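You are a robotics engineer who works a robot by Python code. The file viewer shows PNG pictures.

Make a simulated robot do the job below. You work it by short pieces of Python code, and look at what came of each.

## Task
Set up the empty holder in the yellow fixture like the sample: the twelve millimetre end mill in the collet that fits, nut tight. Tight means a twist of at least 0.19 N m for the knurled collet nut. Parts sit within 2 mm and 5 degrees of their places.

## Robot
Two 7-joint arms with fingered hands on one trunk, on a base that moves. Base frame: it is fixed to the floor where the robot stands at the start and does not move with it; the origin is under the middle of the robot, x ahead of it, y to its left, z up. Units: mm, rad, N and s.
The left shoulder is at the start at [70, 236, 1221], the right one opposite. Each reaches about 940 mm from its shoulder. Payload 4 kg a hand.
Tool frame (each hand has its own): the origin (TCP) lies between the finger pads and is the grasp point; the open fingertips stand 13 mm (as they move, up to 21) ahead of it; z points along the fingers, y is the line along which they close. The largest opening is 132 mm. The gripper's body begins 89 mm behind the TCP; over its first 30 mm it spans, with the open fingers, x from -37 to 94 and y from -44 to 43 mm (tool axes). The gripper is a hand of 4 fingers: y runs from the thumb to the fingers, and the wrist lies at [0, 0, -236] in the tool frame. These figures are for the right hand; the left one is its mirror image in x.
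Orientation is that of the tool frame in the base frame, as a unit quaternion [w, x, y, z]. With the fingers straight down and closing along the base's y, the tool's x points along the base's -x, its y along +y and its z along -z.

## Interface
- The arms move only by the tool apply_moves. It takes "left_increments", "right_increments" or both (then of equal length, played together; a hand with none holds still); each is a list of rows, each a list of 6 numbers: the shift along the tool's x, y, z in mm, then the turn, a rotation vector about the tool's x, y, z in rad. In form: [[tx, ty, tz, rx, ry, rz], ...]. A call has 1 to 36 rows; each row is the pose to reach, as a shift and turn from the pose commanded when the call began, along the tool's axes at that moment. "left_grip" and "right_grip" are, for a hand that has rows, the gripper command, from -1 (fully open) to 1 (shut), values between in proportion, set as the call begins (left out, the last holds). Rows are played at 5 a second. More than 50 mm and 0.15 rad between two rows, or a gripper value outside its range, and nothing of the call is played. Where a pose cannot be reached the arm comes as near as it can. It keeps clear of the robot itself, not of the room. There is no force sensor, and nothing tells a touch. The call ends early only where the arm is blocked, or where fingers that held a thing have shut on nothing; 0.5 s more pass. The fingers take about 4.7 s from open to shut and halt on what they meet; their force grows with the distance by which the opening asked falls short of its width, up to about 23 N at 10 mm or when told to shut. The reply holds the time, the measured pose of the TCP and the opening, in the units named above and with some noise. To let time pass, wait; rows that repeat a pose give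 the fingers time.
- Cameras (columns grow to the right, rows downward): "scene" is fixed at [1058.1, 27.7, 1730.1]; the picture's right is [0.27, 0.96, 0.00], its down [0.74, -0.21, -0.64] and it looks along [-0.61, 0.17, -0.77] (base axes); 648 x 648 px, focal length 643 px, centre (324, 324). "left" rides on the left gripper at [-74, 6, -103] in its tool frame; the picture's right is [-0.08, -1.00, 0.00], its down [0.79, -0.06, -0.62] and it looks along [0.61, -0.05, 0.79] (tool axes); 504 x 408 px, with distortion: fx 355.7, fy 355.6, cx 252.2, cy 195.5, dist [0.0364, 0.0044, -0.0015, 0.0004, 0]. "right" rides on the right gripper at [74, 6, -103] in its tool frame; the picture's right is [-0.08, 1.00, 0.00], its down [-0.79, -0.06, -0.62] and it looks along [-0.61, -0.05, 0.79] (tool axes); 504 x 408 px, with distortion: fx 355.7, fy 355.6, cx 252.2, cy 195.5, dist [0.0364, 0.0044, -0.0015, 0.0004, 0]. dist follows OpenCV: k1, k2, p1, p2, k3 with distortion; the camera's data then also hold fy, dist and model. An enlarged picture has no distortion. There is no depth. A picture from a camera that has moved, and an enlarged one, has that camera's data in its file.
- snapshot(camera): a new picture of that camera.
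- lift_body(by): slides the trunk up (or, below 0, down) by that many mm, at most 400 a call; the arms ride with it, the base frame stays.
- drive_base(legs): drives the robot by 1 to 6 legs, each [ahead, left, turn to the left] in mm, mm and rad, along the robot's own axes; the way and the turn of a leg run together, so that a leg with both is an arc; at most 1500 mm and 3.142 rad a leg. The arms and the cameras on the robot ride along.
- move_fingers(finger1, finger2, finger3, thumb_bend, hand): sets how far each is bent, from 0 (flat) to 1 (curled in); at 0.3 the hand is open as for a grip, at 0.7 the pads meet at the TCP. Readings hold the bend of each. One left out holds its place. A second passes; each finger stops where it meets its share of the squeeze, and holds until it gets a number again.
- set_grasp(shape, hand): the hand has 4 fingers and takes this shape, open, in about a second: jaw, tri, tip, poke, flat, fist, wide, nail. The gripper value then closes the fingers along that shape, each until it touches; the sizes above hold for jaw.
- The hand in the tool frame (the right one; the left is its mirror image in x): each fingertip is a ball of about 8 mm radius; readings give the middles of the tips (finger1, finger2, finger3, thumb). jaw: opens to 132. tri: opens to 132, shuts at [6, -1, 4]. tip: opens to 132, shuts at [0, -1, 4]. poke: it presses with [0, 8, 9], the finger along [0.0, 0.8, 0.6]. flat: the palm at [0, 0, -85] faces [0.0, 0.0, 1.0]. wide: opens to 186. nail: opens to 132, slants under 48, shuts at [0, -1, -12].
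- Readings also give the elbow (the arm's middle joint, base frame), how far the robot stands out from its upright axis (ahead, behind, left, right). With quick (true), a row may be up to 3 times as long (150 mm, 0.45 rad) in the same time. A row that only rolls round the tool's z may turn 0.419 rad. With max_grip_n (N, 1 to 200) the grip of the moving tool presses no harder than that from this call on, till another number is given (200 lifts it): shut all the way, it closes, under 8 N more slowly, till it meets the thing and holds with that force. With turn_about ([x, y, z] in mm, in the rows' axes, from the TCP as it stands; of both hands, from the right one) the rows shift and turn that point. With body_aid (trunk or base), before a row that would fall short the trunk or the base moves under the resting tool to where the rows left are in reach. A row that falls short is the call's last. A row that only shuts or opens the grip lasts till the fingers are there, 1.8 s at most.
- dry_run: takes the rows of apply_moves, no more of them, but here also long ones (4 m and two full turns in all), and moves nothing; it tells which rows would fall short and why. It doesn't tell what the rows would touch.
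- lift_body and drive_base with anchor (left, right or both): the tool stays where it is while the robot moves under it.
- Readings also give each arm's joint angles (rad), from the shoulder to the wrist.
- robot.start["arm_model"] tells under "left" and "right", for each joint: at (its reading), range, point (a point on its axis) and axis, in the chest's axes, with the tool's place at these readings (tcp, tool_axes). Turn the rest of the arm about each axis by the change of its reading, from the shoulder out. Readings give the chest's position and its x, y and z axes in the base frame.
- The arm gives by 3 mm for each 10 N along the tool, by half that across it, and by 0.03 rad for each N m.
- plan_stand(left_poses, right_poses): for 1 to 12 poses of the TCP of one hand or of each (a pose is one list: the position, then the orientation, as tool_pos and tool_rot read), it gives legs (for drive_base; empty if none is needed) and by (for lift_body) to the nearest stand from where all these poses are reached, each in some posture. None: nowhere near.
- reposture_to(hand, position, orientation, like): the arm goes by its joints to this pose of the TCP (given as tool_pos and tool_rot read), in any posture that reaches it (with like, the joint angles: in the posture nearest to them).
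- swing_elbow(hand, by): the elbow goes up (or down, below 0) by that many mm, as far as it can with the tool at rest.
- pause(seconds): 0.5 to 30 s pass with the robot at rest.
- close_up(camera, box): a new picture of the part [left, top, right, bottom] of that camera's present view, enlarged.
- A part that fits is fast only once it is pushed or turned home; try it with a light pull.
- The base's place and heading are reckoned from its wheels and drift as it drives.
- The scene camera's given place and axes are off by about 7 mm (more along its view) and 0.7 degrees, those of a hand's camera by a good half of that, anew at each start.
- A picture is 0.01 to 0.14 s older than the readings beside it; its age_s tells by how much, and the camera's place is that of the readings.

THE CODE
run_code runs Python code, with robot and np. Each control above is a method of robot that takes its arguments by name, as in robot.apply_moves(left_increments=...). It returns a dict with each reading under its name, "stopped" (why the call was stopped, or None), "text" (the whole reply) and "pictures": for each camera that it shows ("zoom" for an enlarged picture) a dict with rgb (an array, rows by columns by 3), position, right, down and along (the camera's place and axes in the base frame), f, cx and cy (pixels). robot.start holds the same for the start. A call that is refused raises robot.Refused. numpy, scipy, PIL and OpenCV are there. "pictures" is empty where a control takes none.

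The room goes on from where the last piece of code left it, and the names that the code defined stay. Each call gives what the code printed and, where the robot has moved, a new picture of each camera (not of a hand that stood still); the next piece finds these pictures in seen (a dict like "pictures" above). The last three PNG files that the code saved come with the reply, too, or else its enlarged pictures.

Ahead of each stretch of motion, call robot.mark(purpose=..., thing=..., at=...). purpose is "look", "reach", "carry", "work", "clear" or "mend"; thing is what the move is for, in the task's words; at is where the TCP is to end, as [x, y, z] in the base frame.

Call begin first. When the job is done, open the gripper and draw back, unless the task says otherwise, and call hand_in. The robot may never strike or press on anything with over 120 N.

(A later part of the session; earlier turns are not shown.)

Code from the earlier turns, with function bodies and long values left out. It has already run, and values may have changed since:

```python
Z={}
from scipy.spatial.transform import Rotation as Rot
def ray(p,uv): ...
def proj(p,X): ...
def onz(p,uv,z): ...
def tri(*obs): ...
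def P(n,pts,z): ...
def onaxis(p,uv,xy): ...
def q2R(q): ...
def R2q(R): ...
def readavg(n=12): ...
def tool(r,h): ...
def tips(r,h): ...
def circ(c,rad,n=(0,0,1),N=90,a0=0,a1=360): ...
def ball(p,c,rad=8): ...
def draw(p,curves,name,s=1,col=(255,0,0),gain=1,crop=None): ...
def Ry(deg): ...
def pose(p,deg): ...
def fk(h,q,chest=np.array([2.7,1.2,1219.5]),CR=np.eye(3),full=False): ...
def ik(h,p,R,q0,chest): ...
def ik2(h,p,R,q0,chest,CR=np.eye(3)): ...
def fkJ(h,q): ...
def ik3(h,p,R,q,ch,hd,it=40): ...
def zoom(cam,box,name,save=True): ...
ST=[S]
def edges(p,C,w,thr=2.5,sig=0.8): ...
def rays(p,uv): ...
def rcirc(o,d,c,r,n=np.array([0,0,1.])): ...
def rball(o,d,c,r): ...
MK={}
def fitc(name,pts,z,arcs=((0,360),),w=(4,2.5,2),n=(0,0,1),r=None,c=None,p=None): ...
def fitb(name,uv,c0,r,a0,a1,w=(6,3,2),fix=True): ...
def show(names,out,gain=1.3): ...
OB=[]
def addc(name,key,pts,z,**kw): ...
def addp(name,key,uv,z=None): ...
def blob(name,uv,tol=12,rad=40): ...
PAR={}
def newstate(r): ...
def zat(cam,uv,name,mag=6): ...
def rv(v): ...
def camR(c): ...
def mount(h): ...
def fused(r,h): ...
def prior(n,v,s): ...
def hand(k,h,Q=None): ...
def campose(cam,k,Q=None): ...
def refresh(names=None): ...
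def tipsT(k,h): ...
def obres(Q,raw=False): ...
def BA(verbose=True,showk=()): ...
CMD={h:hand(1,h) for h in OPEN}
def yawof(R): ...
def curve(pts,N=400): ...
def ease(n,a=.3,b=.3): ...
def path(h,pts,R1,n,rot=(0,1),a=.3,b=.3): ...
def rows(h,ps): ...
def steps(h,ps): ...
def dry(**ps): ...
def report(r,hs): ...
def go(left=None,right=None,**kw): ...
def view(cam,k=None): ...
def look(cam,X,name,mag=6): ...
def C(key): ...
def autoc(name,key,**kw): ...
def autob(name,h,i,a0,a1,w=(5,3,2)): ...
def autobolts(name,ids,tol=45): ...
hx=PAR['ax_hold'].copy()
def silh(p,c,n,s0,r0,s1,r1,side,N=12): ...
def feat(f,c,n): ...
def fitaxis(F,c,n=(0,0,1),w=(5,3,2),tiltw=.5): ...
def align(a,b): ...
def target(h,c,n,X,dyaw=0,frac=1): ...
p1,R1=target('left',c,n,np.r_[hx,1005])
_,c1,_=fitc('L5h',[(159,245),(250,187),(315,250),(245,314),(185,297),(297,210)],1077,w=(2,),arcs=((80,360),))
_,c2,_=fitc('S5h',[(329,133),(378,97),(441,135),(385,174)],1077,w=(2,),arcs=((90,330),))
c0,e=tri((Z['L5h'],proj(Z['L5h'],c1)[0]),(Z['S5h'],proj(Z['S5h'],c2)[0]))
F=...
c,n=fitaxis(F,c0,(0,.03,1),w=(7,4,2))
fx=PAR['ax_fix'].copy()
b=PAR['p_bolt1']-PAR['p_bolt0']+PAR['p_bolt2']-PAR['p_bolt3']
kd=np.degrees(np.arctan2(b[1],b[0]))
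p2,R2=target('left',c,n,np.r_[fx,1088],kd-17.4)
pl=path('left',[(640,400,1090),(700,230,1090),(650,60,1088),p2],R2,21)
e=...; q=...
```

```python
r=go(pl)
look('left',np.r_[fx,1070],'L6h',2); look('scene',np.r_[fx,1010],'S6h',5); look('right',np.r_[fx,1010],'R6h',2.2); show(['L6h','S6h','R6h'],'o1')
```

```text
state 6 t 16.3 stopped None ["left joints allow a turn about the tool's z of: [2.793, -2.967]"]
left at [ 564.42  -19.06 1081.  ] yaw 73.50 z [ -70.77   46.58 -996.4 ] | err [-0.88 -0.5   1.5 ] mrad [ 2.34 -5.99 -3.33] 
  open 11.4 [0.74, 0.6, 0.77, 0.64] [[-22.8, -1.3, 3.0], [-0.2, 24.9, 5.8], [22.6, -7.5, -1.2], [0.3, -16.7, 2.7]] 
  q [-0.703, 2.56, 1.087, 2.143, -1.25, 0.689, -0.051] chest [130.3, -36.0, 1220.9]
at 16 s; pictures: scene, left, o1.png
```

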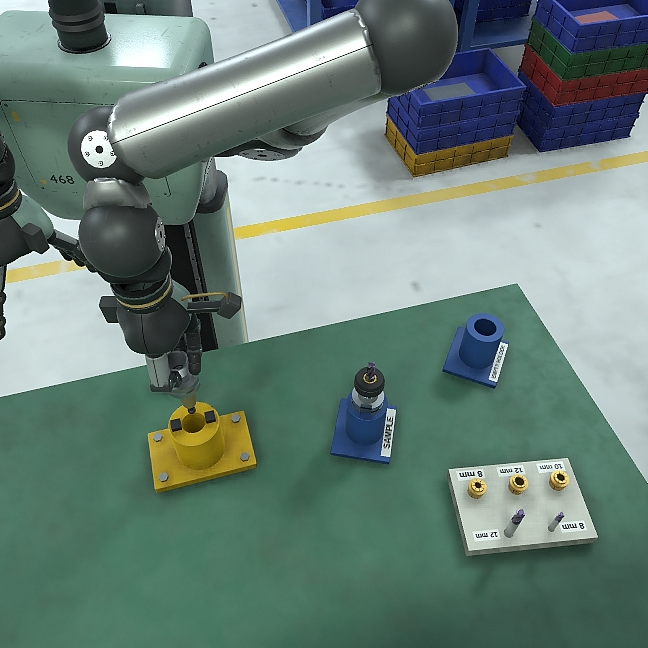

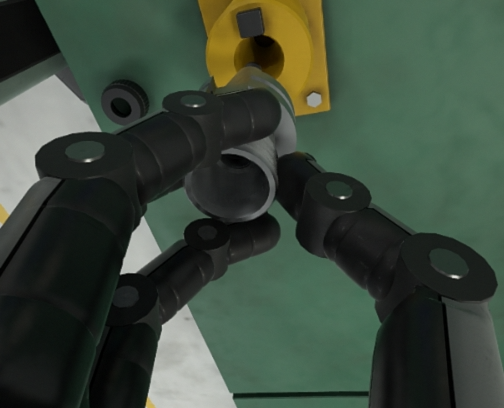

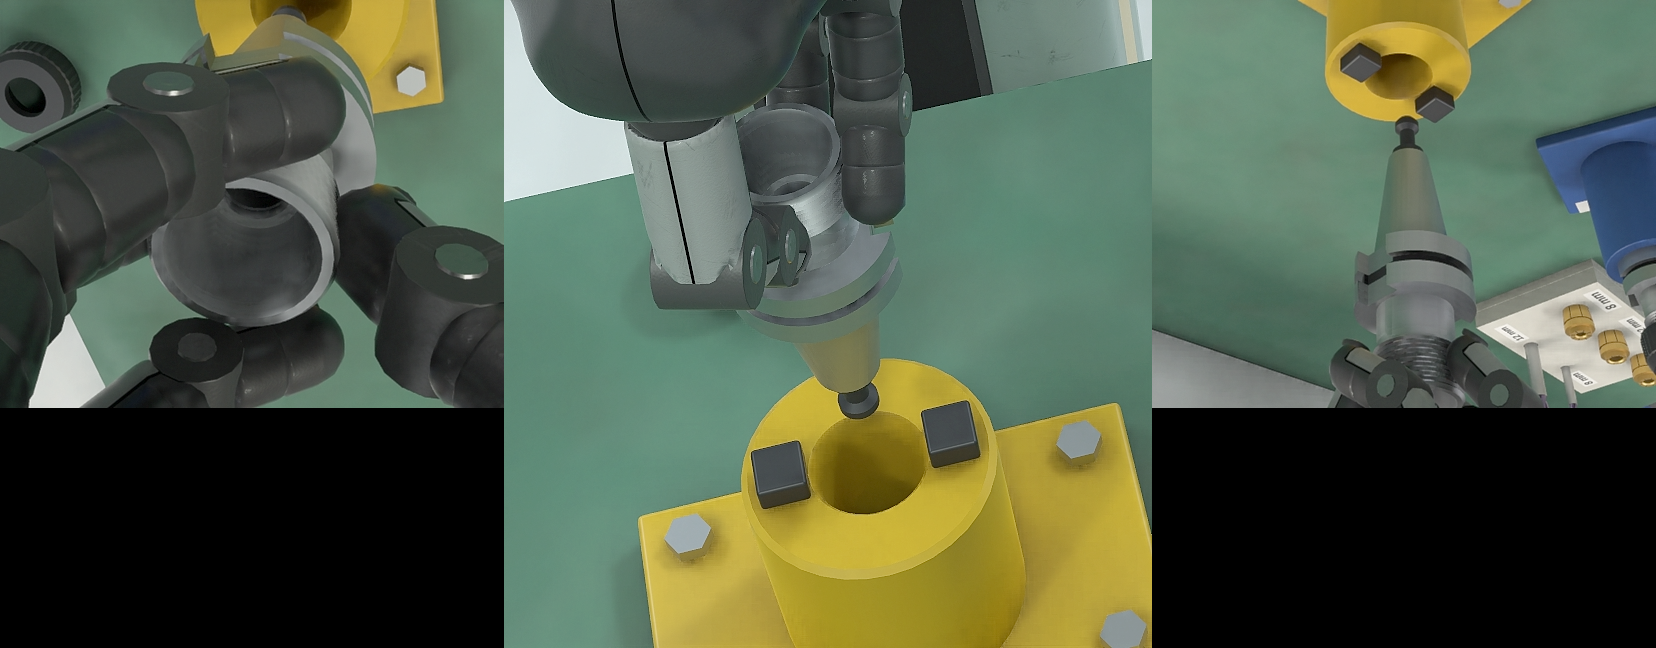

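```python
look('right',(558,-16,890),'R6f',3); look('right',C(('nut','hole'))[0],'R6n'); look('left',C(('nut','hole'))[0],'L6n'); look('left',C(('fix','bore'))[0],'L6f',3)
autobolts('R6f',(0,1,3),30); autoc('R6f',('fix','bore'),arcs=((-20,50),(130,200))); autoc('R6n',('nut','hole'),w=(8,4,2))
autoc('L6n',('nut','hole'),w=(8,4,2)); autobolts('L6f',(3,),30); autoc('L6f',('fix','bore'),arcs=((-20,55),(125,190)),w=(6,3,2))
BA(False,('fix','_6_'))
F=[('L6h','c',0,13.0,150,430),('S6h','c',0,13.0,30,230),('S6h','c',-31.9,23,0,65),('L6h','c',-31.9,23,-10,65),('R6h','c',-31.9,23,135,245)]+[(nm,'s',-78,12.4,-101,9.0,s) for s in(1,-1) for nm in('S6h','R6h')]
c,n=fitaxis(F,np.r_[fx,1088],(0,0,1),w=(8,5,3,2)); print('vs fixture',c[:2]-PAR['ax_fix'])
show(['L6h','S6h','R6h'],'o1'); show(['L6f','L6n','R6f'],'o2')
look('right',c-n*42,'R6s',5); look('left',c-n*42+[0,20,0],'L6s',4); show(['R6s','L6s'],'o3',1.5)
```

```text
R6f [184.13  42.88] [186.16  41.69] 713
R6f [406.17 192.05] [408.54 190.85] 504
R6f [ 78.45 150.06] [ 80.42 149.06] 556
R6f c [558.75 -16.75] z 938.7 r 16.80 n 27 / 28 rms 0.11
R6n c [414.2  -54.56] z 870.5 r 9.90 n 72 / 72 rms 0.03
L6n c [415.42 -55.36] z 870.5 r 9.87 n 72 / 72 rms 0.03
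L6f [419.29 294.76] [418.87 297.2 ] 1352
L6f c [559.81 -17.94] z 938.7 r 16.81 n 27 / 27 rms 0.04
chi2 119.6
ax_fix [559.55 -17.3 ] +- [0.25 0.24]
c_fix_bore [938.63  16.77] +- [0.39 0.03]
h_6_left [-0.22  0.45  0.15  0.36  0.1   0.22] +- [0.27 0.31 0.36 1.1  1.02 0.99]
h_6_right [ 0.52 -0.17 -0.1  -0.07 -0.34 -0.93] +- [0.31 0.31 0.3  1.02 0.97 0.89]
bad []
axis at [ 559.89  -16.98 1087.3 ] tilt deg [ 0.85 -0.63] med res 0.10 inl 0.82
vs fixture [0.34 0.31]
at 16 s; pictures: o1.png, o2.png, o3.png
```

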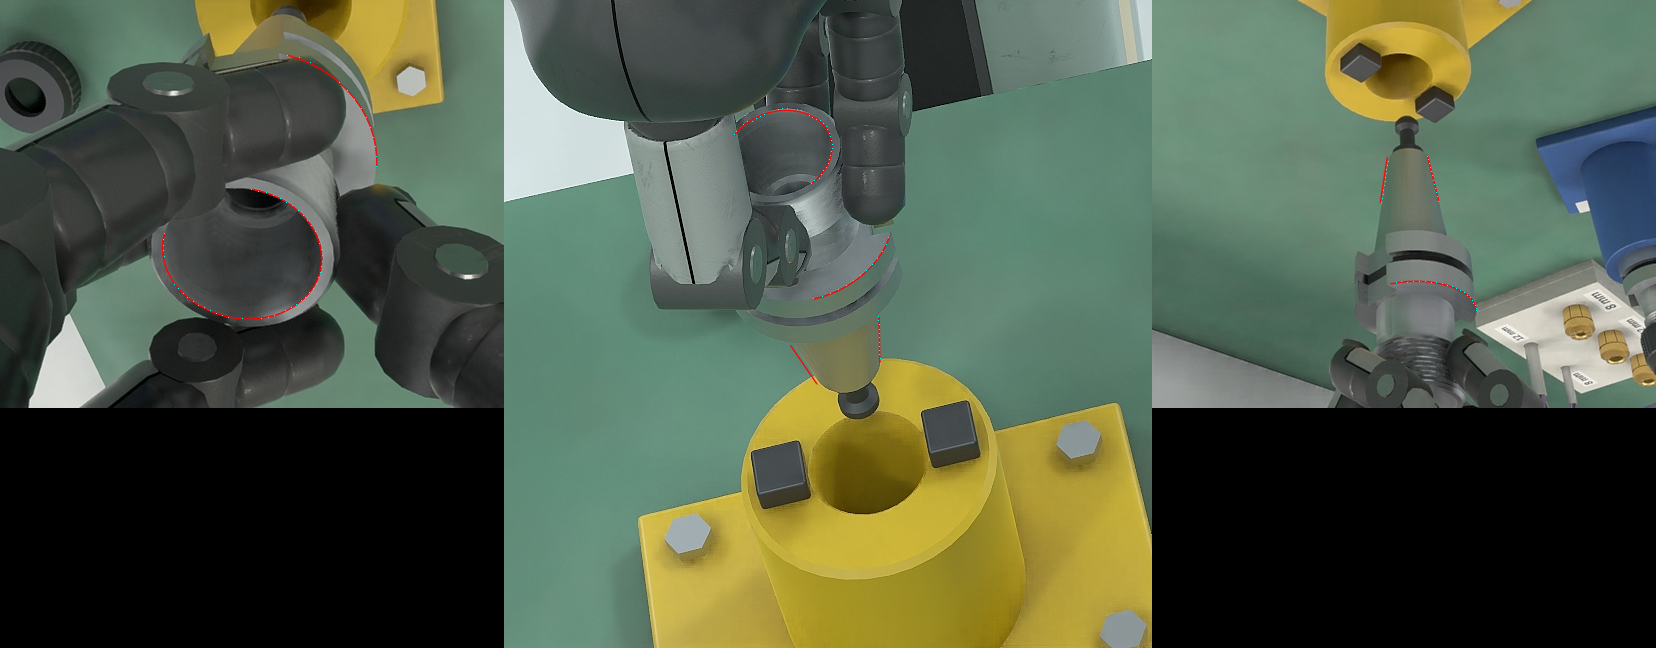

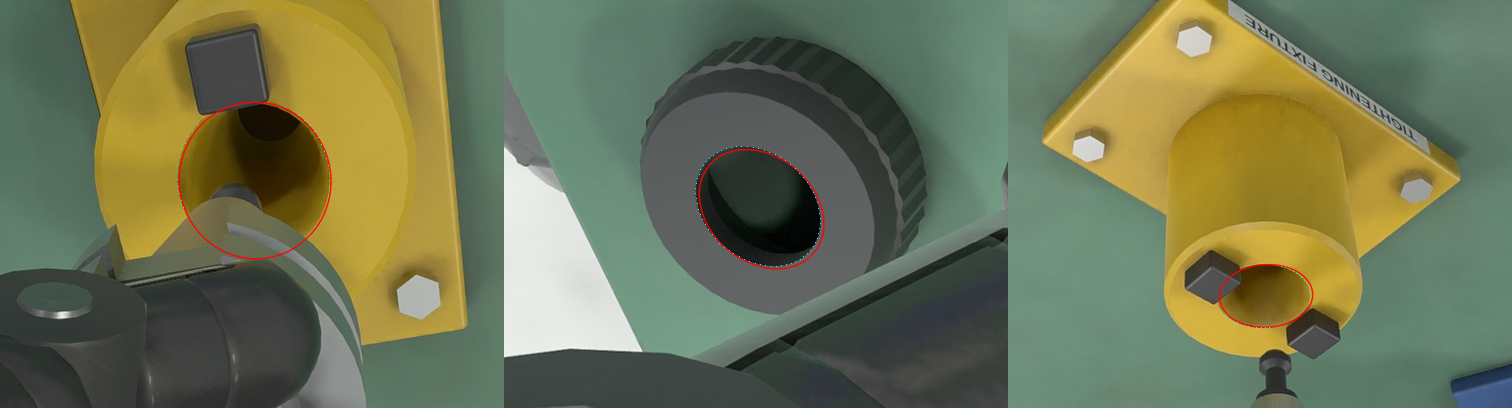

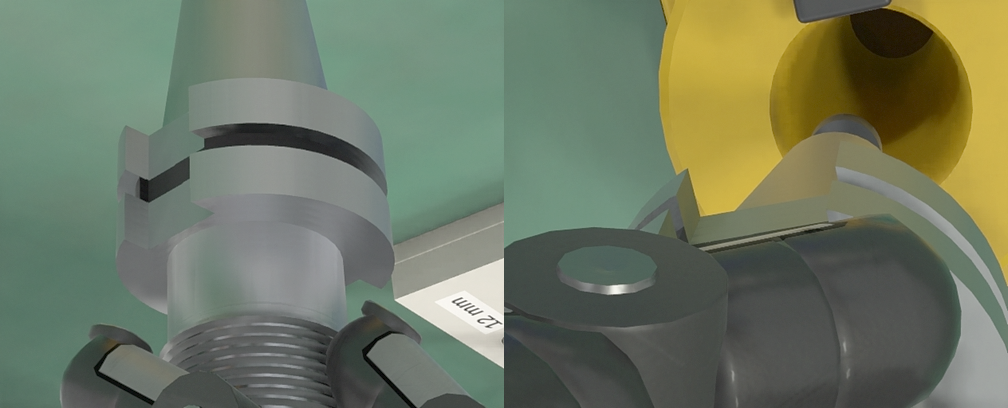

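```python
def oncyl(p,uv,c,n,r):
    o,d=ray(p,uv); G=align(n,np.array([0,0,1.])); o=G@(o-c); d=G@d; A=d[:2]@d[:2]; B=o[:2]@d[:2]; D=max(0,B*B-A*(o[:2]@o[:2]-r*r)); X=o+d*(-B-np.sqrt(D))/A
    return round(float(np.degrees(np.arctan2(X[1],X[0]))),2),round(float(X[2]),2)
st,e=tri((Z['S6h'],(354,400)),(Z['R6f'],(267,364))); v=c-st; print(st,e,np.degrees(v[:2]/v[2]),np.linalg.norm(v))
c,n=fitaxis(F,c,v,w=(3,2)); print(c[:2]-PAR['ax_fix'])
print([oncyl(Z['R6s'],q,c,n,23) for q in[(190,85),(190,196),(125,125)]],[oncyl(Z['L6s'],q,c,n,23) for q in[(184,168),(333,141),(332,166)]])
```

```text
[558.   -15.39 968.67] [0.02, 0.02] [ 0.92 -0.77] 118.6548058867336
axis at [ 559.89  -16.97 1087.32] tilt deg [ 0.85 -0.62] med res 0.09 inl 0.80
[0.34 0.33]
[(-111.69, -52.12), (-110.69, -32.91), (-69.51, -51.98)] [(110.58, -52.41), (70.33, -51.92), (69.25, -44.26)]
at 16 s; pictures: none, as the robot has not moved
```

```python
fx=PAR['ax_fix'].copy(); p2,R2=target('left',c,n,np.r_[fx,1004],0.9)
r=go(path('left',[p2+[0,0,55],p2],R2,7,rot=(0,.4),b=.5))
def calR():
    k=len(ST)-1; a,b='R%df'%k,'R%dn'%k; look('right',(558,-16,890),a,3); look('right',C(('nut','hole'))[0],b); autobolts(a,(0,1,3),30); autoc(b,('nut','hole'),w=(8,4,2))
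calR(); BA(False,('fix',))
look('left',np.r_[fx,990],'L7h',2); look('scene',np.r_[fx,970],'S7h',6); look('right',np.r_[fx,965],'R7h',4.5)
F=[('L7h','c',0,13.0,150,430),('S7h','c',0,13.0,30,230),('S7h','c',-31.9,23,0,65),('L7h','c',-31.9,23,-10,65),('R7h','c',-31.9,23,135,245),('R7h','c',-51.9,23,145,245)]
c,n=fitaxis(F,np.r_[fx,1004],(0,0,1),w=(7,5,3,2)); print('vs fixture',c[:2]-PAR['ax_fix'],(c-52*n)[:2]-PAR['ax_fix'])
show(['L7h','S7h','R7h'],'o1')
```

```text
state 7 t 18.0 stopped None ["left joints allow a turn about the tool's z of: [2.967, -2.967]"]
left at [565.08 -19.47 996.62] yaw 74.75 z [ -64.1    35.71 -997.3 ] | err [-0.01 -0.59  0.34] mrad [3.71 1.33 2.5 ] 
  open 11.3 [0.74, 0.6, 0.77, 0.64] [[-22.8, -1.3, 3.0], [-0.2, 24.9, 5.8], [22.6, -7.5, -1.2], [0.3, -16.7, 2.7]] 
  q [-0.866, 2.559, 1.026, 2.206, -1.148, 0.461, 0.038] chest [130.3, -35.4, 1218.9]
R7f [184.14  41.97] [185.65  41.67] 716
R7f [406.42 191.37] [408.11 190.86] 507
R7f [ 78.52 149.24] [ 79.95 149.08] 554
R7n c [414.5  -54.57] z 870.4 r 9.90 n 71 / 72 rms 0.03
chi2 121.0
ax_fix [559.49 -17.28] +- [0.24 0.23]
c_fix_bore [938.62  16.77] +- [0.38 0.03]
bad []
axis at [ 559.46  -17.8  1003.42] tilt deg [ 0.73 -1.08] med res 0.07 inl 0.91
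vs fixture [-0.03 -0.51] [-0.7   0.47]
at 18 s; pictures: scene, left, o1.png
```

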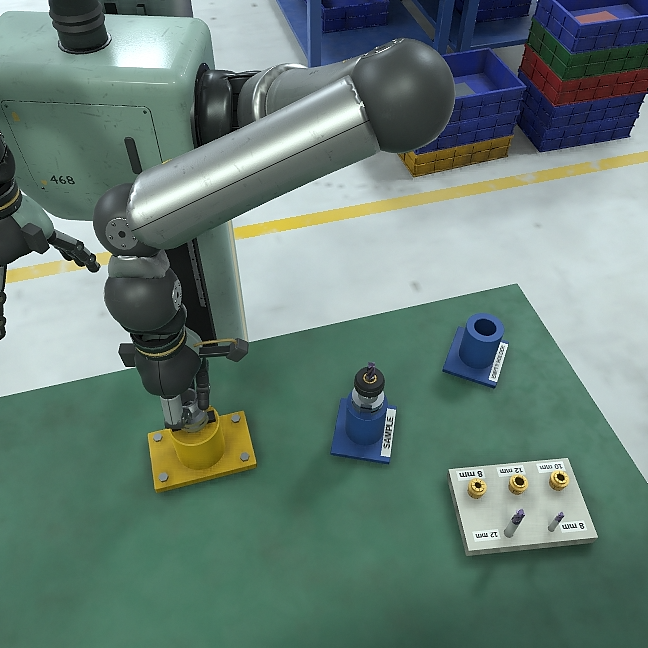

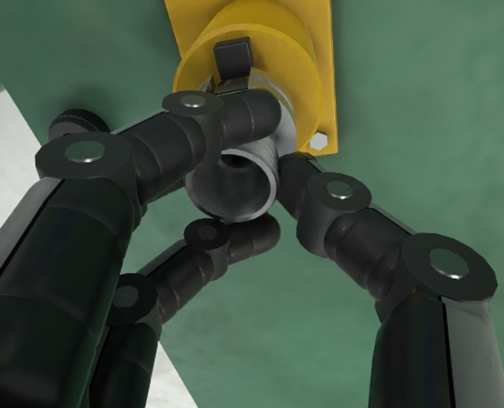

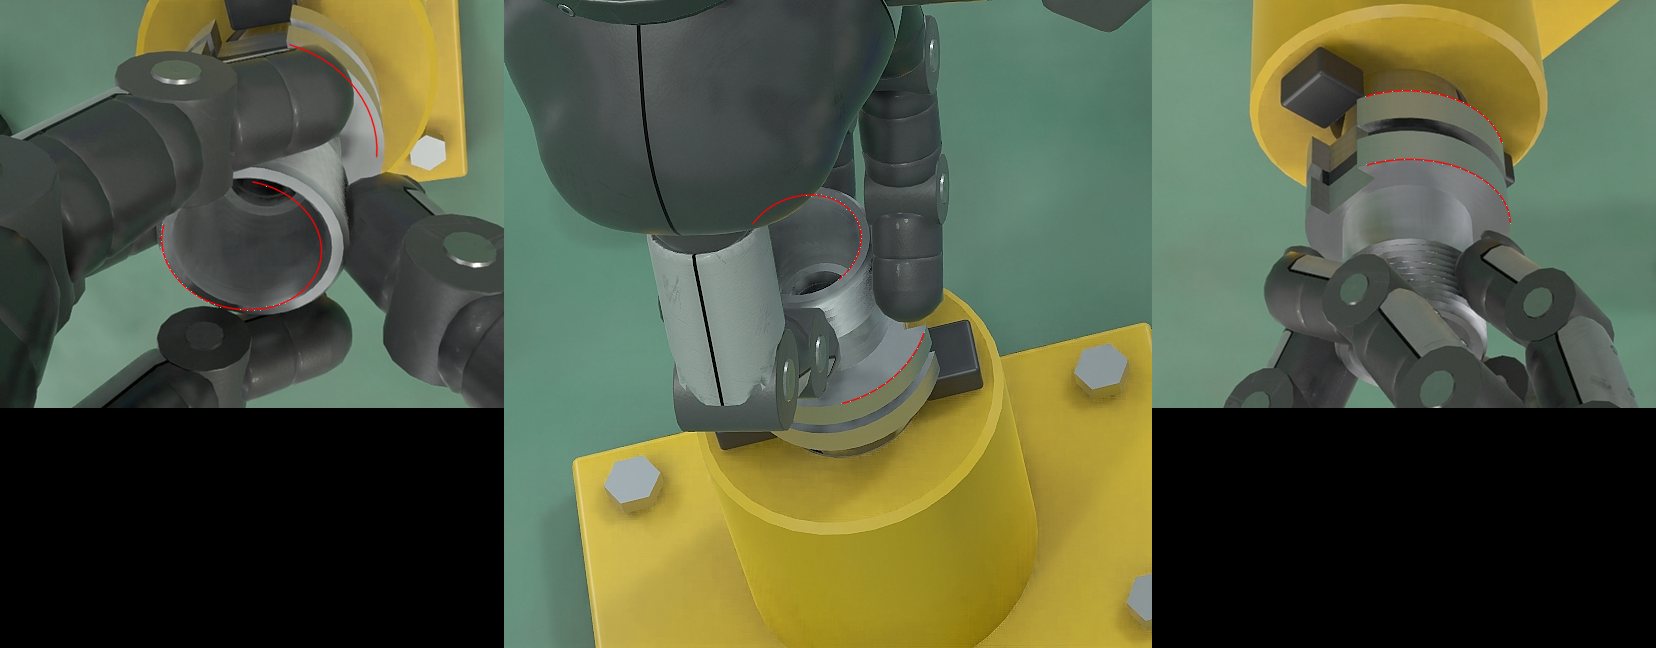

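```python
p2=CMD['left'][0]+[0.5,-0.1,-13.6]
r=go(path('left',[p2],None,5))
look('scene',np.r_[fx,970],'S8h',6); look('right',np.r_[fx,965],'R8h',4.5); calR(); BA(False,())
F=[('S8h','c',0,13.0,30,170),('S8h','c',-31.9,23,0,65),('R8h','c',-31.9,23,135,245),('R8h','c',-51.9,23,145,245)]
c,n=fitaxis(F,np.r_[fx,990.6],(0,0,1),w=(5,3,2)); print('vs fixture',c[:2]-PAR['ax_fix'],(c-52*n)[:2]-PAR['ax_fix'])
show(['S8h','R8h'],'o1')
```

```text
state 8 t 19.2 stopped None ["left joints allow a turn about the tool's z of: [2.967, -2.967]"]
left at [565.01 -19.91 985.27] yaw 74.69 z [ -63.54   36.22 -997.32] | err [-0.58 -0.93  2.59] mrad [4.16 0.81 1.45] 
  open 11.3 [0.74, 0.6, 0.77, 0.64] [[-22.8, -1.3, 3.0], [-0.2, 24.9, 5.8], [22.6, -7.5, -1.2], [0.3, -16.7, 2.7]] 
  q [-0.89, 2.564, 1.011, 2.206, -1.133, 0.428, 0.04] chest [130.2, -35.5, 1218.9]
R8f [183.94  41.87] [185.28  41.64] 710
R8f [406.21 191.17] [407.69 190.85] 505
R8f [ 78.33 149.14] [ 79.55 149.06] 553
R8n c [414.49 -54.59] z 870.4 r 9.90 n 70 / 71 rms 0.04
chi2 122.3
bad []
axis at [560.08 -17.67 990.7 ] tilt deg [ 0.67 -0.15] med res 0.02 inl 0.95
vs fixture [ 0.63 -0.39] [ 0.03 -0.26]
at 19 s; pictures: scene, left, o1.png
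```

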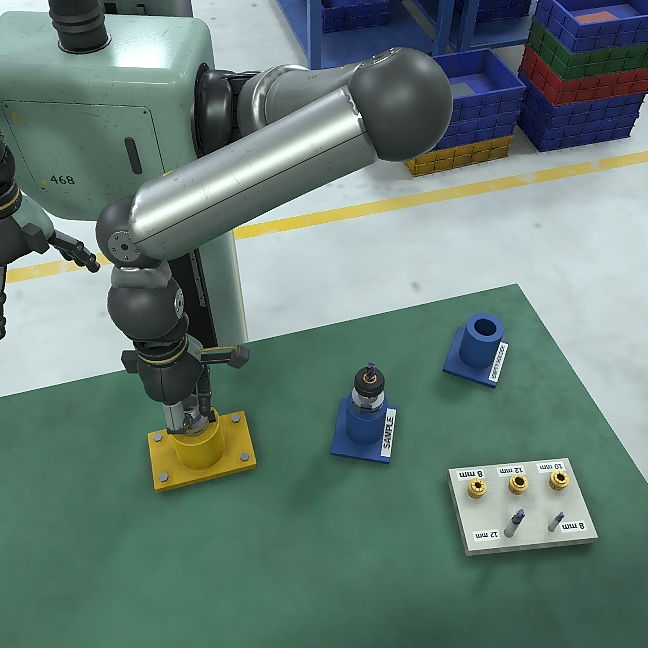

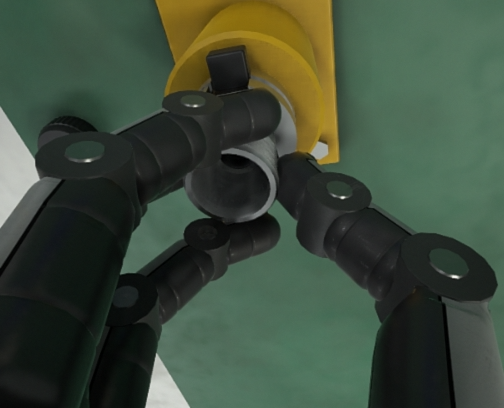

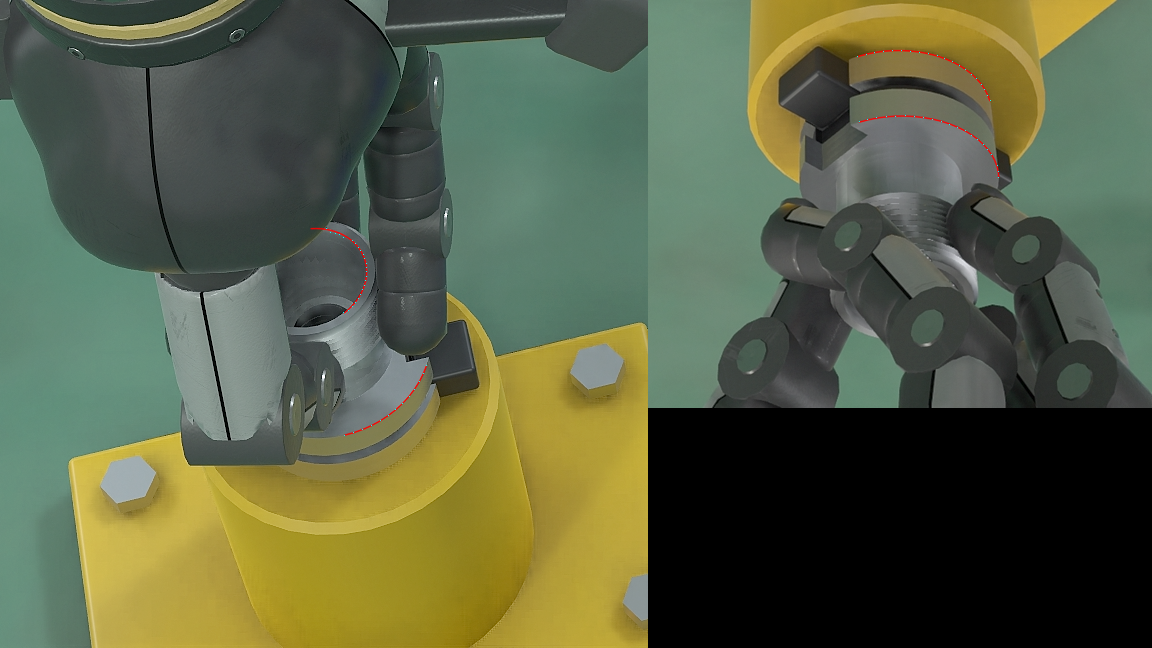

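```python
look('right',(760,390,895),'R8t',6); refresh(['tray6']); MK.pop('tray6',None)
addc('tray6',('col','top'),[(290,186),(327,151),(365,188),(328,222),(300,210),(355,165)],893,w=(2,1.5))
addc('tray6',('col','bore'),[(301,187),(327,164),(354,190),(327,214)],892,w=(2,1.5))
addc('tray6',('col','sh'),[(268,197),(322,145),(379,198),(324,249),(284,235),(364,236)],888,w=(2,1.5))
show(['tray6','R8t'],'o1',1)
```

```text
tray6 c [743.81 409.11] z 893 r 8.98 n 44 / 47 rms 0.07
tray6 c [743.85 408.99] z 892 r 6.15 n 62 / 65 rms 0.07
tray6 c [743.99 408.64] z 888 r 13.53 n 36 / 40 rms 0.12
at 19 s; pictures: o1.png
```

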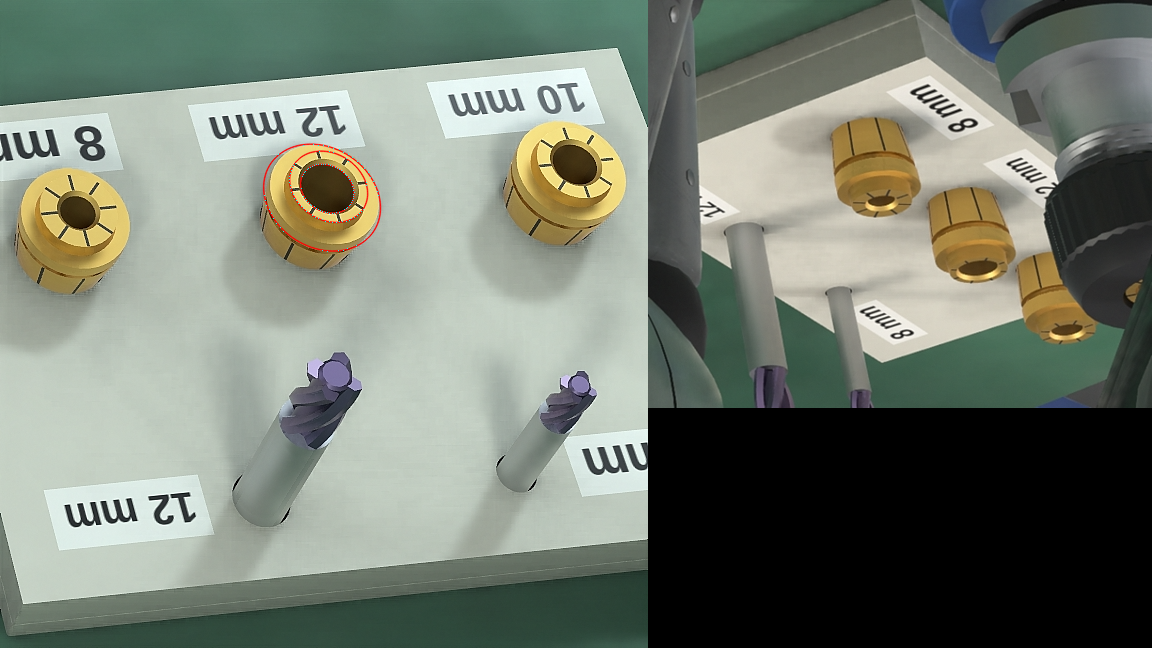

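```python
OB[:]=[o for o in OB if o[2] not in(('col','sh'),('col','bore'))]; PAR.pop('c_col_sh'); PAR.pop('c_col_bore')
ct,e=tri((Z['R8t'],(331,271)),(Z['tray6'],proj(Z['tray6'],C(('col','top'))[0])[0])); print('collet top',ct,e)
print(tri((Z['R8t'],(275,57)),(Z['tray'],(35,193))),tri((Z['R8t'],(234,362)),(Z['tray'],(621,461))))
mh,e=tri((Z['R8t'],(95,231)),(Z['tray6'],(262,500))); print('mill hole',mh,e,'tip',onaxis(Z['tray6'],(335,374),mh),'shank end',onaxis(Z['tray6'],(307,422),mh))
up=np.array([0,0,1.])
print([oncyl(Z['R8t'],q,ct,up,r_) for q,r_ in[((312,187),11.2),((320,221),12.7),((321,225),13),((323,237),13),((325,243),12),((327,249),9.3),((329,259),9.3)]])
print('sample',PAR['p_stip'],C(('samp','hole')))
_=fitc('samp',[(246,240),(262,272),(296,291),(366,314),(415,290),(437,245)],954.4,arcs=((-100,-50),(10,70)),w=(3,2))
PAR['ax_col']=ct[:2].copy(); PAR['c_col_top'][0]=ct[2]; prior('c_col_top',[ct[2],9],[1.5,1])
```

```text
collet top [743.53 409.43 892.65] [0.19, 0.19]
(array([692.07, 326.67, 871.73]), [0.45, 0.45]) (array([838.89, 485.21, 871.24]), [0.17, 0.17])
mill hole [802.07 369.59 871.41] [0.04, 0.04] tip [801.75 369.35 941.26] shank end [801.84 369.42 915.61]
[(-126.44, -21.22), (-124.9, -9.87), (-124.8, -8.5), (-123.38, -4.83), (-124.18, -3.4), (-125.75, -2.68), (-124.71, 0.35)]
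sample [ 588.6   230.88 1028.84] (array([588.08, 231.4 , 997.54]), np.float64(9.750234542336623))
samp c [588.82 230.97] z 954.4 r 22.99 n 22 / 22 rms 0.05
at 19 s; pictures: none, as the robot has not moved
```

```python
robot.mark(purpose='clear',thing='empty holder',at=[570,-15,1040])
r=go([CMD['left']],left_grip=0.25)
r=robot.set_grasp(shape='tip',hand='left'); newstate(r); report(r,['left'])
look('scene',np.r_[fx,970],'S10h',6); look('right',np.r_[fx,965],'R10h',4.5); look('left',np.r_[fx,975],'L10h',2)
show(['S10h','R10h','L10h'],'o1')
pl=path('left',[(570,-18,1050),(690,80,1060),(750,300,1030),(ct[0],ct[1],1000),(ct[0],ct[1],935)],Ry(130),20,rot=(.08,.85)); dry(left=pl)
print(np.array([np.r_[q[0],yawof(q[1]),np.linalg.norm(q[0][:2]-PAR['ax_samp'])] for q in pl]))
```

```text
state 9 t 21.1 stopped None ["left joints allow a turn about the tool's z of: [2.967, -2.967]"]
left at [564.49 -19.79 984.77] yaw 74.68 z [ -63.74   36.36 -997.3 ] | err [-1.1  -0.81  2.09] mrad [4.3  1.01 1.38] 
  open 51.9 [0.55, 0.52, 0.55, 0.54] [[-22.9, 33.9, 3.9], [0.6, 37.6, 5.5], [23.1, 31.9, 4.6], [-0.5, -34.4, 2.7]] 
  q [-0.89, 2.564, 1.009, 2.208, -1.131, 0.428, 0.04] chest [129.8, -35.6, 1218.9]
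left at [564.49 -19.75 984.82] yaw 74.68 z [ -63.78   36.34 -997.3 ] | err [-1.11 -0.77  2.14] mrad [4.27 1.05 1.39] 
  open 131.4 [0.05, 0.31, 0.07, 0.32] [[-23.5, 97.7, -8.1], [0.1, 72.8, 5.7], [22.6, 96.6, -7.9], [-0.6, -72.2, 5.2]] 
  q [-0.89, 2.564, 1.009, 2.208, -1.131, 0.428, 0.04] chest [129.8, -35.6, 1218.9]
{'left': (np.float64(38.554228626600604), 0.0830958124955105)}
every row is in reach
left fingertips at the last pose, as now bent (base frame): [[653.0, 364.0, 944.0], [687.0, 362.0, 930.0], [683.0, 329.0, 944.0], [798.0, 455.0, 931.0]]
[[ 566.23  -18.74  989.72   74.6   251.09]
 [ 568.5   -17.39 1002.94   74.6   249.56]
 [ 574.96  -12.8  1021.14   74.6   244.55]
 [ 589.45   -1.66 1039.84   77.09  233.06]
 [ 613.04   17.21 1052.04   81.13  215.63]
 [ 641.9    41.61 1055.81   85.82  197.27]
 [ 666.95   70.84 1056.1    90.57  178.88]
 [ 687.08  103.65 1054.43   95.32  161.62]
 [ 703.03  138.58 1051.27  100.08  147.74]
 [ 715.61  174.77 1047.02  104.83  139.54]
 [ 725.71  211.63 1041.97  109.58  139.04]
 [ 734.52  248.75 1036.36  114.33  147.46]
 [ 741.68  286.09 1030.02  119.08  163.04]
 [ 746.28  323.62 1022.56  123.83  183.12]
 [ 746.42  360.46 1013.24  128.52  204.27]
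 [ 744.78  388.26  996.51  130.    221.72]
 [ 743.93  402.62  974.65  130.    231.52]
 [ 743.62  407.88  955.48  130.    235.23]
 [ 743.54  409.26  942.07  130.    236.22]
 [ 743.53  409.43  935.    130.    236.34]]
at 22 s; pictures: scene, left, o1.png
```

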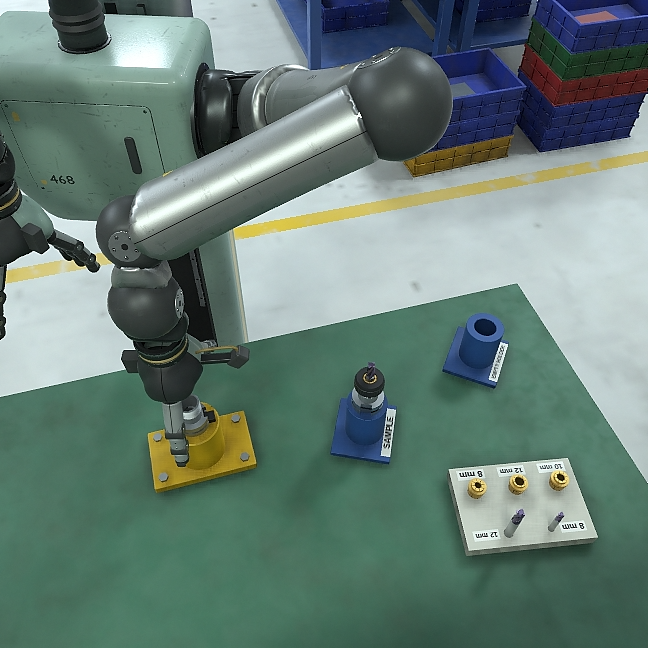

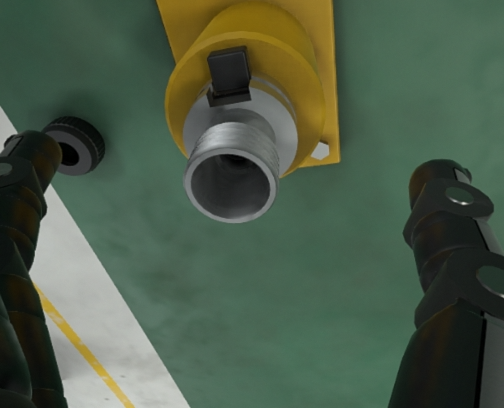

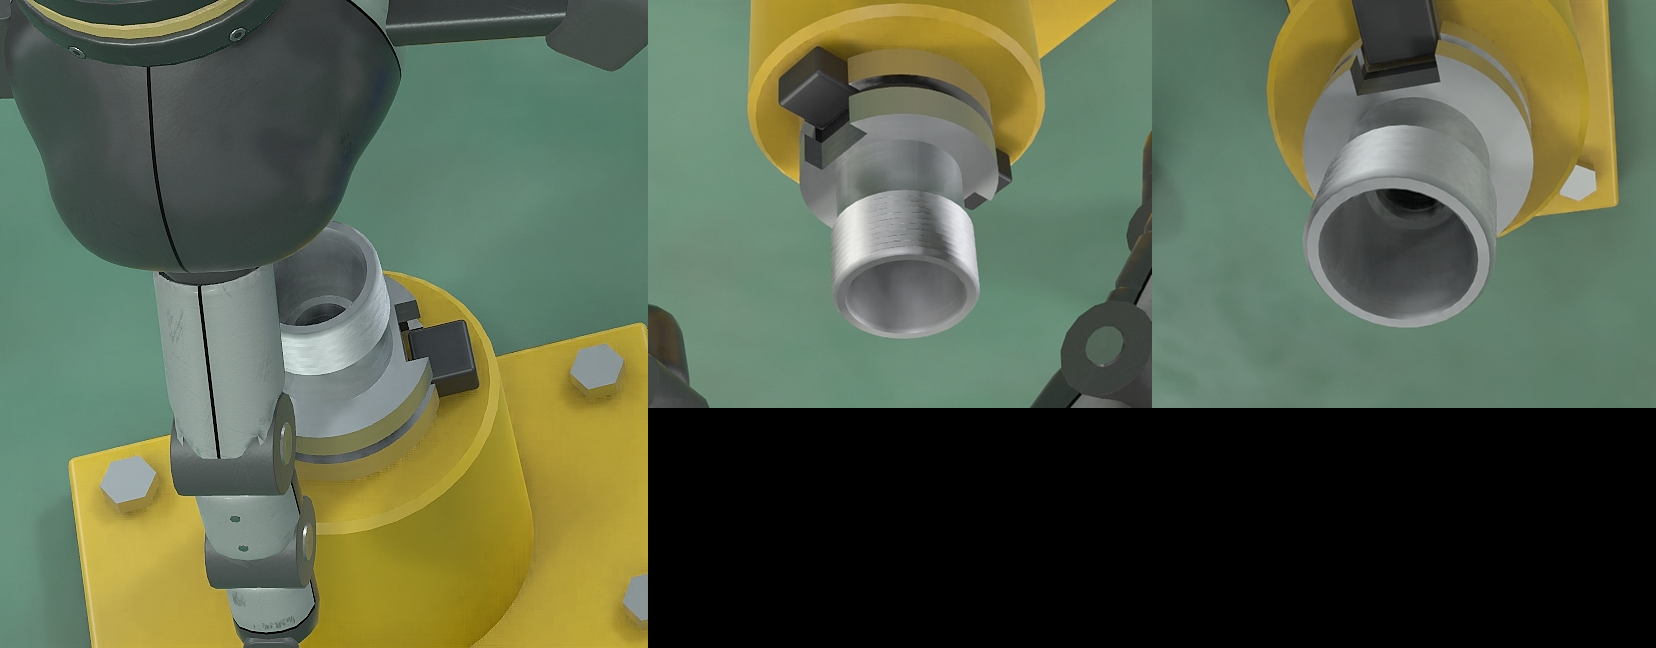

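```python
calR()
PAR['ax_hf']=fx.copy(); PAR['c_hf_in']=np.array([990.5,13.0]); PAR['c_hf_flange']=np.array([958.6,23.0])
autoc('S10h',('hf','in'),arcs=((-10,170),),w=(3,2)); autoc('S10h',('hf','flange'),arcs=((-10,65),),w=(3,2))
addc('R10h',('hf','in'),[(201,292),(257,255),(316,290),(257,331),(215,317),(300,265)],990.5,w=(2,1.5)); autoc('R10h',('hf','flange'),arcs=((120,245),),w=(4,2))
addc('L10h',('hf','in'),[(166,245),(245,189),(326,255),(255,318),(190,295),(305,210)],990.5,w=(3,2)); addc('L10h',('hf','flange'),[(152,160),(170,95),(198,68),(290,56),(350,92),(381,160)],958.6,w=(3,2),arcs=((-20,65),(115,170)))
BA(False,('hf','fix'))
robot.mark(purpose='reach',thing='12 mm collet',at=[743.5,409.4,891])
r=go(pl,left_grip=0.33)
k=len(ST)-1
look('left',ct,'L11c',3); look('scene',ct+[0,0,25],'S11c'); show(['L11c','S11c'],'o1',1)
```

```text
R10f [184.15  41.76] [185.12  41.37] 713
R10f [406.51 191.04] [407.65 190.54] 504
R10f [ 78.5  149.05] [ 79.38 148.77] 556
R10n c [414.46 -54.68] z 870.4 r 9.91 n 70 / 71 rms 0.03
S10h c [559.7 -17.4] z 990.5 r 12.82 n 28 / 32 rms 0.08
S10h c [559.65 -17.69] z 958.6 r 22.92 n 15 / 15 rms 0.06
R10h c [557.68 -19.02] z 990.5 r 13.06 n 24 / 25 rms 0.15
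R10h c [559.21 -17.6 ] z 958.6 r 23.12 n 23 / 24 rms 0.07
L10h c [560.2  -18.62] z 990.5 r 13.08 n 67 / 67 rms 0.05
L10h c [560.2  -18.59] z 958.6 r 23.01 n 28 / 28 rms 0.04
chi2 205.2
ax_fix [559.49 -17.33] +- [0.21 0.21]
c_fix_bore [938.76  16.78] +- [0.35 0.03]
ax_hf [559.54 -17.84] +- [0.21 0.21]
c_hf_in [989.74  13.09] +- [0.32 0.05]
c_hf_flange [959.06  23.13] +- [0.34 0.08]
bad [('L2h', ('hold', 'stand'), 5.0), ('S10h', ('hf', 'in'), 19.5), ('S10h', ('hf', 'flange'), 9.5), ('R10h', ('hf', 'in'), 12.5), ('R10h', ('hf', 'flange'), 7.6), ('L10h', ('hf', 'flange'), 10.8)]
state 11 t 26.6 stopped None ["left joints allow a turn about the tool's z of: [3.142, -3.491]"]
left at [744.08 409.82 935.45] yaw 129.83 z [   0.98    4.39 -999.99] | err [0.55 0.39 0.45] mrad [ 4.39 -0.98 -2.91] 
  open 44.7 [0.02, 0.57, 0.01, 0.56] [[-23.0, 99.6, -10.1], [0.6, 29.1, 4.9], [23.8, 103.1, -11.8], [-0.4, -31.8, 2.7]] 
  q [-0.476, 2.042, 0.024, 1.506, -1.096, 0.438, -0.377] chest [130.3, -34.2, 1221.5]
at 27 s; pictures: scene, left, o1.png
```

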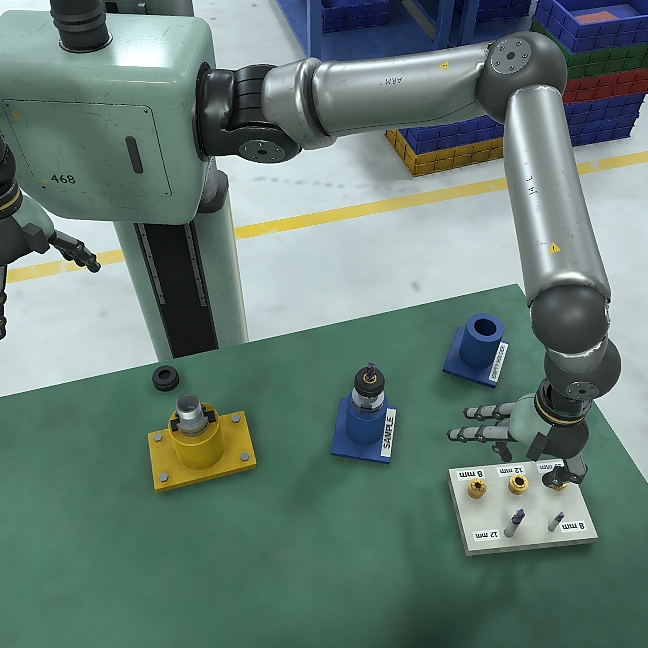

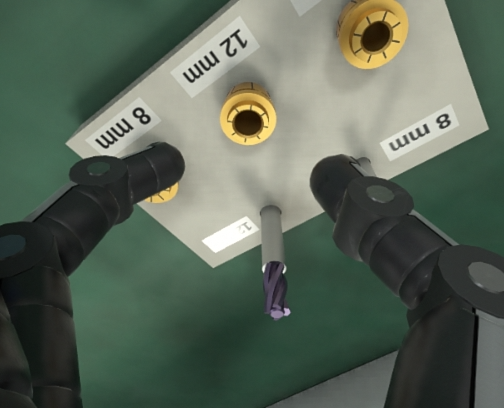

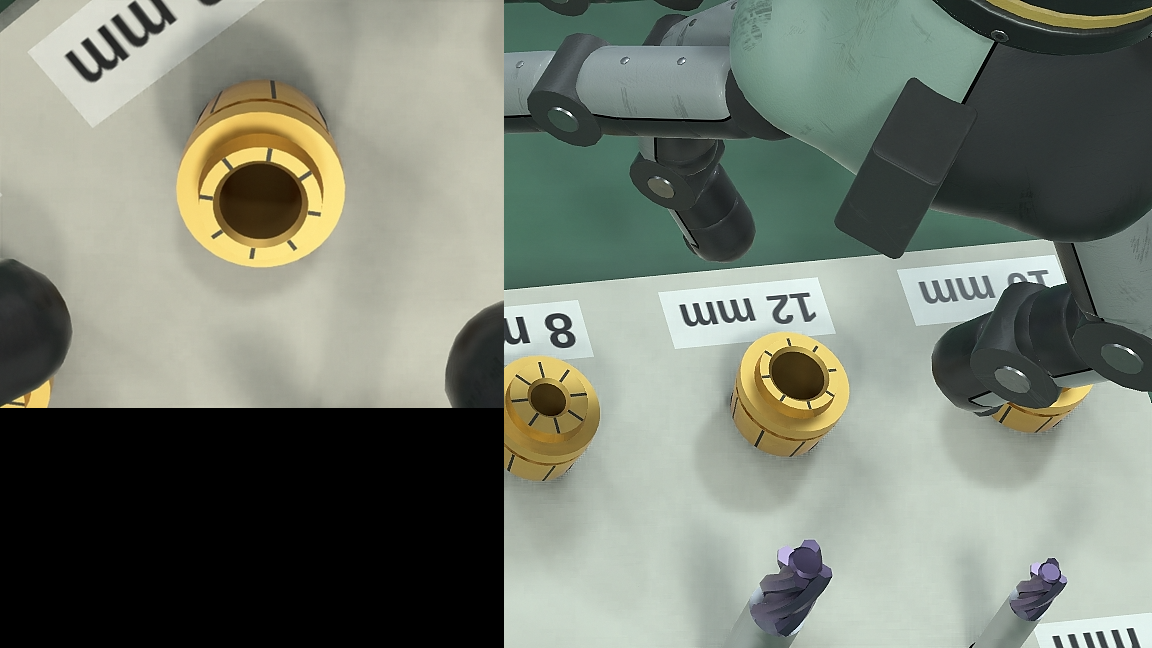

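```python
OB[:]=[o for o in OB if not(o[0]=='R10h' and o[2]==('hf','in')) and o[0]!='S10h']
look('scene',np.r_[fx,970],'S11h'); autoc('S11h',('hf','in'),w=(3,2)); autoc('S11h',('hf','flange'),arcs=((-65,65),),w=(4,2))
addc('L11c',('col','top'),[(199,203),(261,148),(323,203),(217,164),(305,164),(205,228),(317,228)],892.6,arcs=((20,240),),w=(3,2))
addc('L11c',('col','ch'),[(213,204),(261,161),(308,204),(261,247)],892.6,w=(2,1.5))
addc('S11c',('col','ch'),[(264,372),(294,346),(325,374),(295,401)],892.6,w=(1.5,1.5))
addc('L11c',('col','sh'),[(178,189),(261,112),(344,189),(261,267)],888,w=(2,1.5))
addc('S11c',('col','sh'),[(236,383),(288,332),(345,388),(290,437),(250,350),(330,421)],888,w=(1.5,1.5),arcs=((-70,160),))
look('left',(802,369.5,915),'L11m',3); addp('tray6','mtip',(335,374),941.3)
autob('S11c','left',1,-40,80); autob('S11c','left',3,120,230)
show(['L11c','S11c'],'o1',1); show(['L11m','S11h'],'o2',1.3)
```

```text
S11h c [559.04 -17.78] z 989.7 r 13.13 n 57 / 68 rms 0.09
S11h c [559.86 -17.75] z 959.1 r 22.99 n 26 / 26 rms 0.04
L11c c [744.7  409.99] z 892.6 r 8.96 n 35 / 36 rms 0.05
L11c c [744.71 410.01] z 892.6 r 6.95 n 70 / 71 rms 0.04
S11c c [743.51 408.87] z 892.6 r 6.97 n 67 / 69 rms 0.08
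L11c c [744.92 409.77] z 888 r 12.56 n 72 / 72 rms 0.03
S11c c [744.6  408.13] z 888 r 13.00 n 13 / 16 rms 0.11
S11c ball [-1.15  0.3   8.02] 10 rms 0.14
S11c ball [-0.98 -0.69  9.27] 29 rms 0.08
at 27 s; pictures: o1.png, o2.png
```

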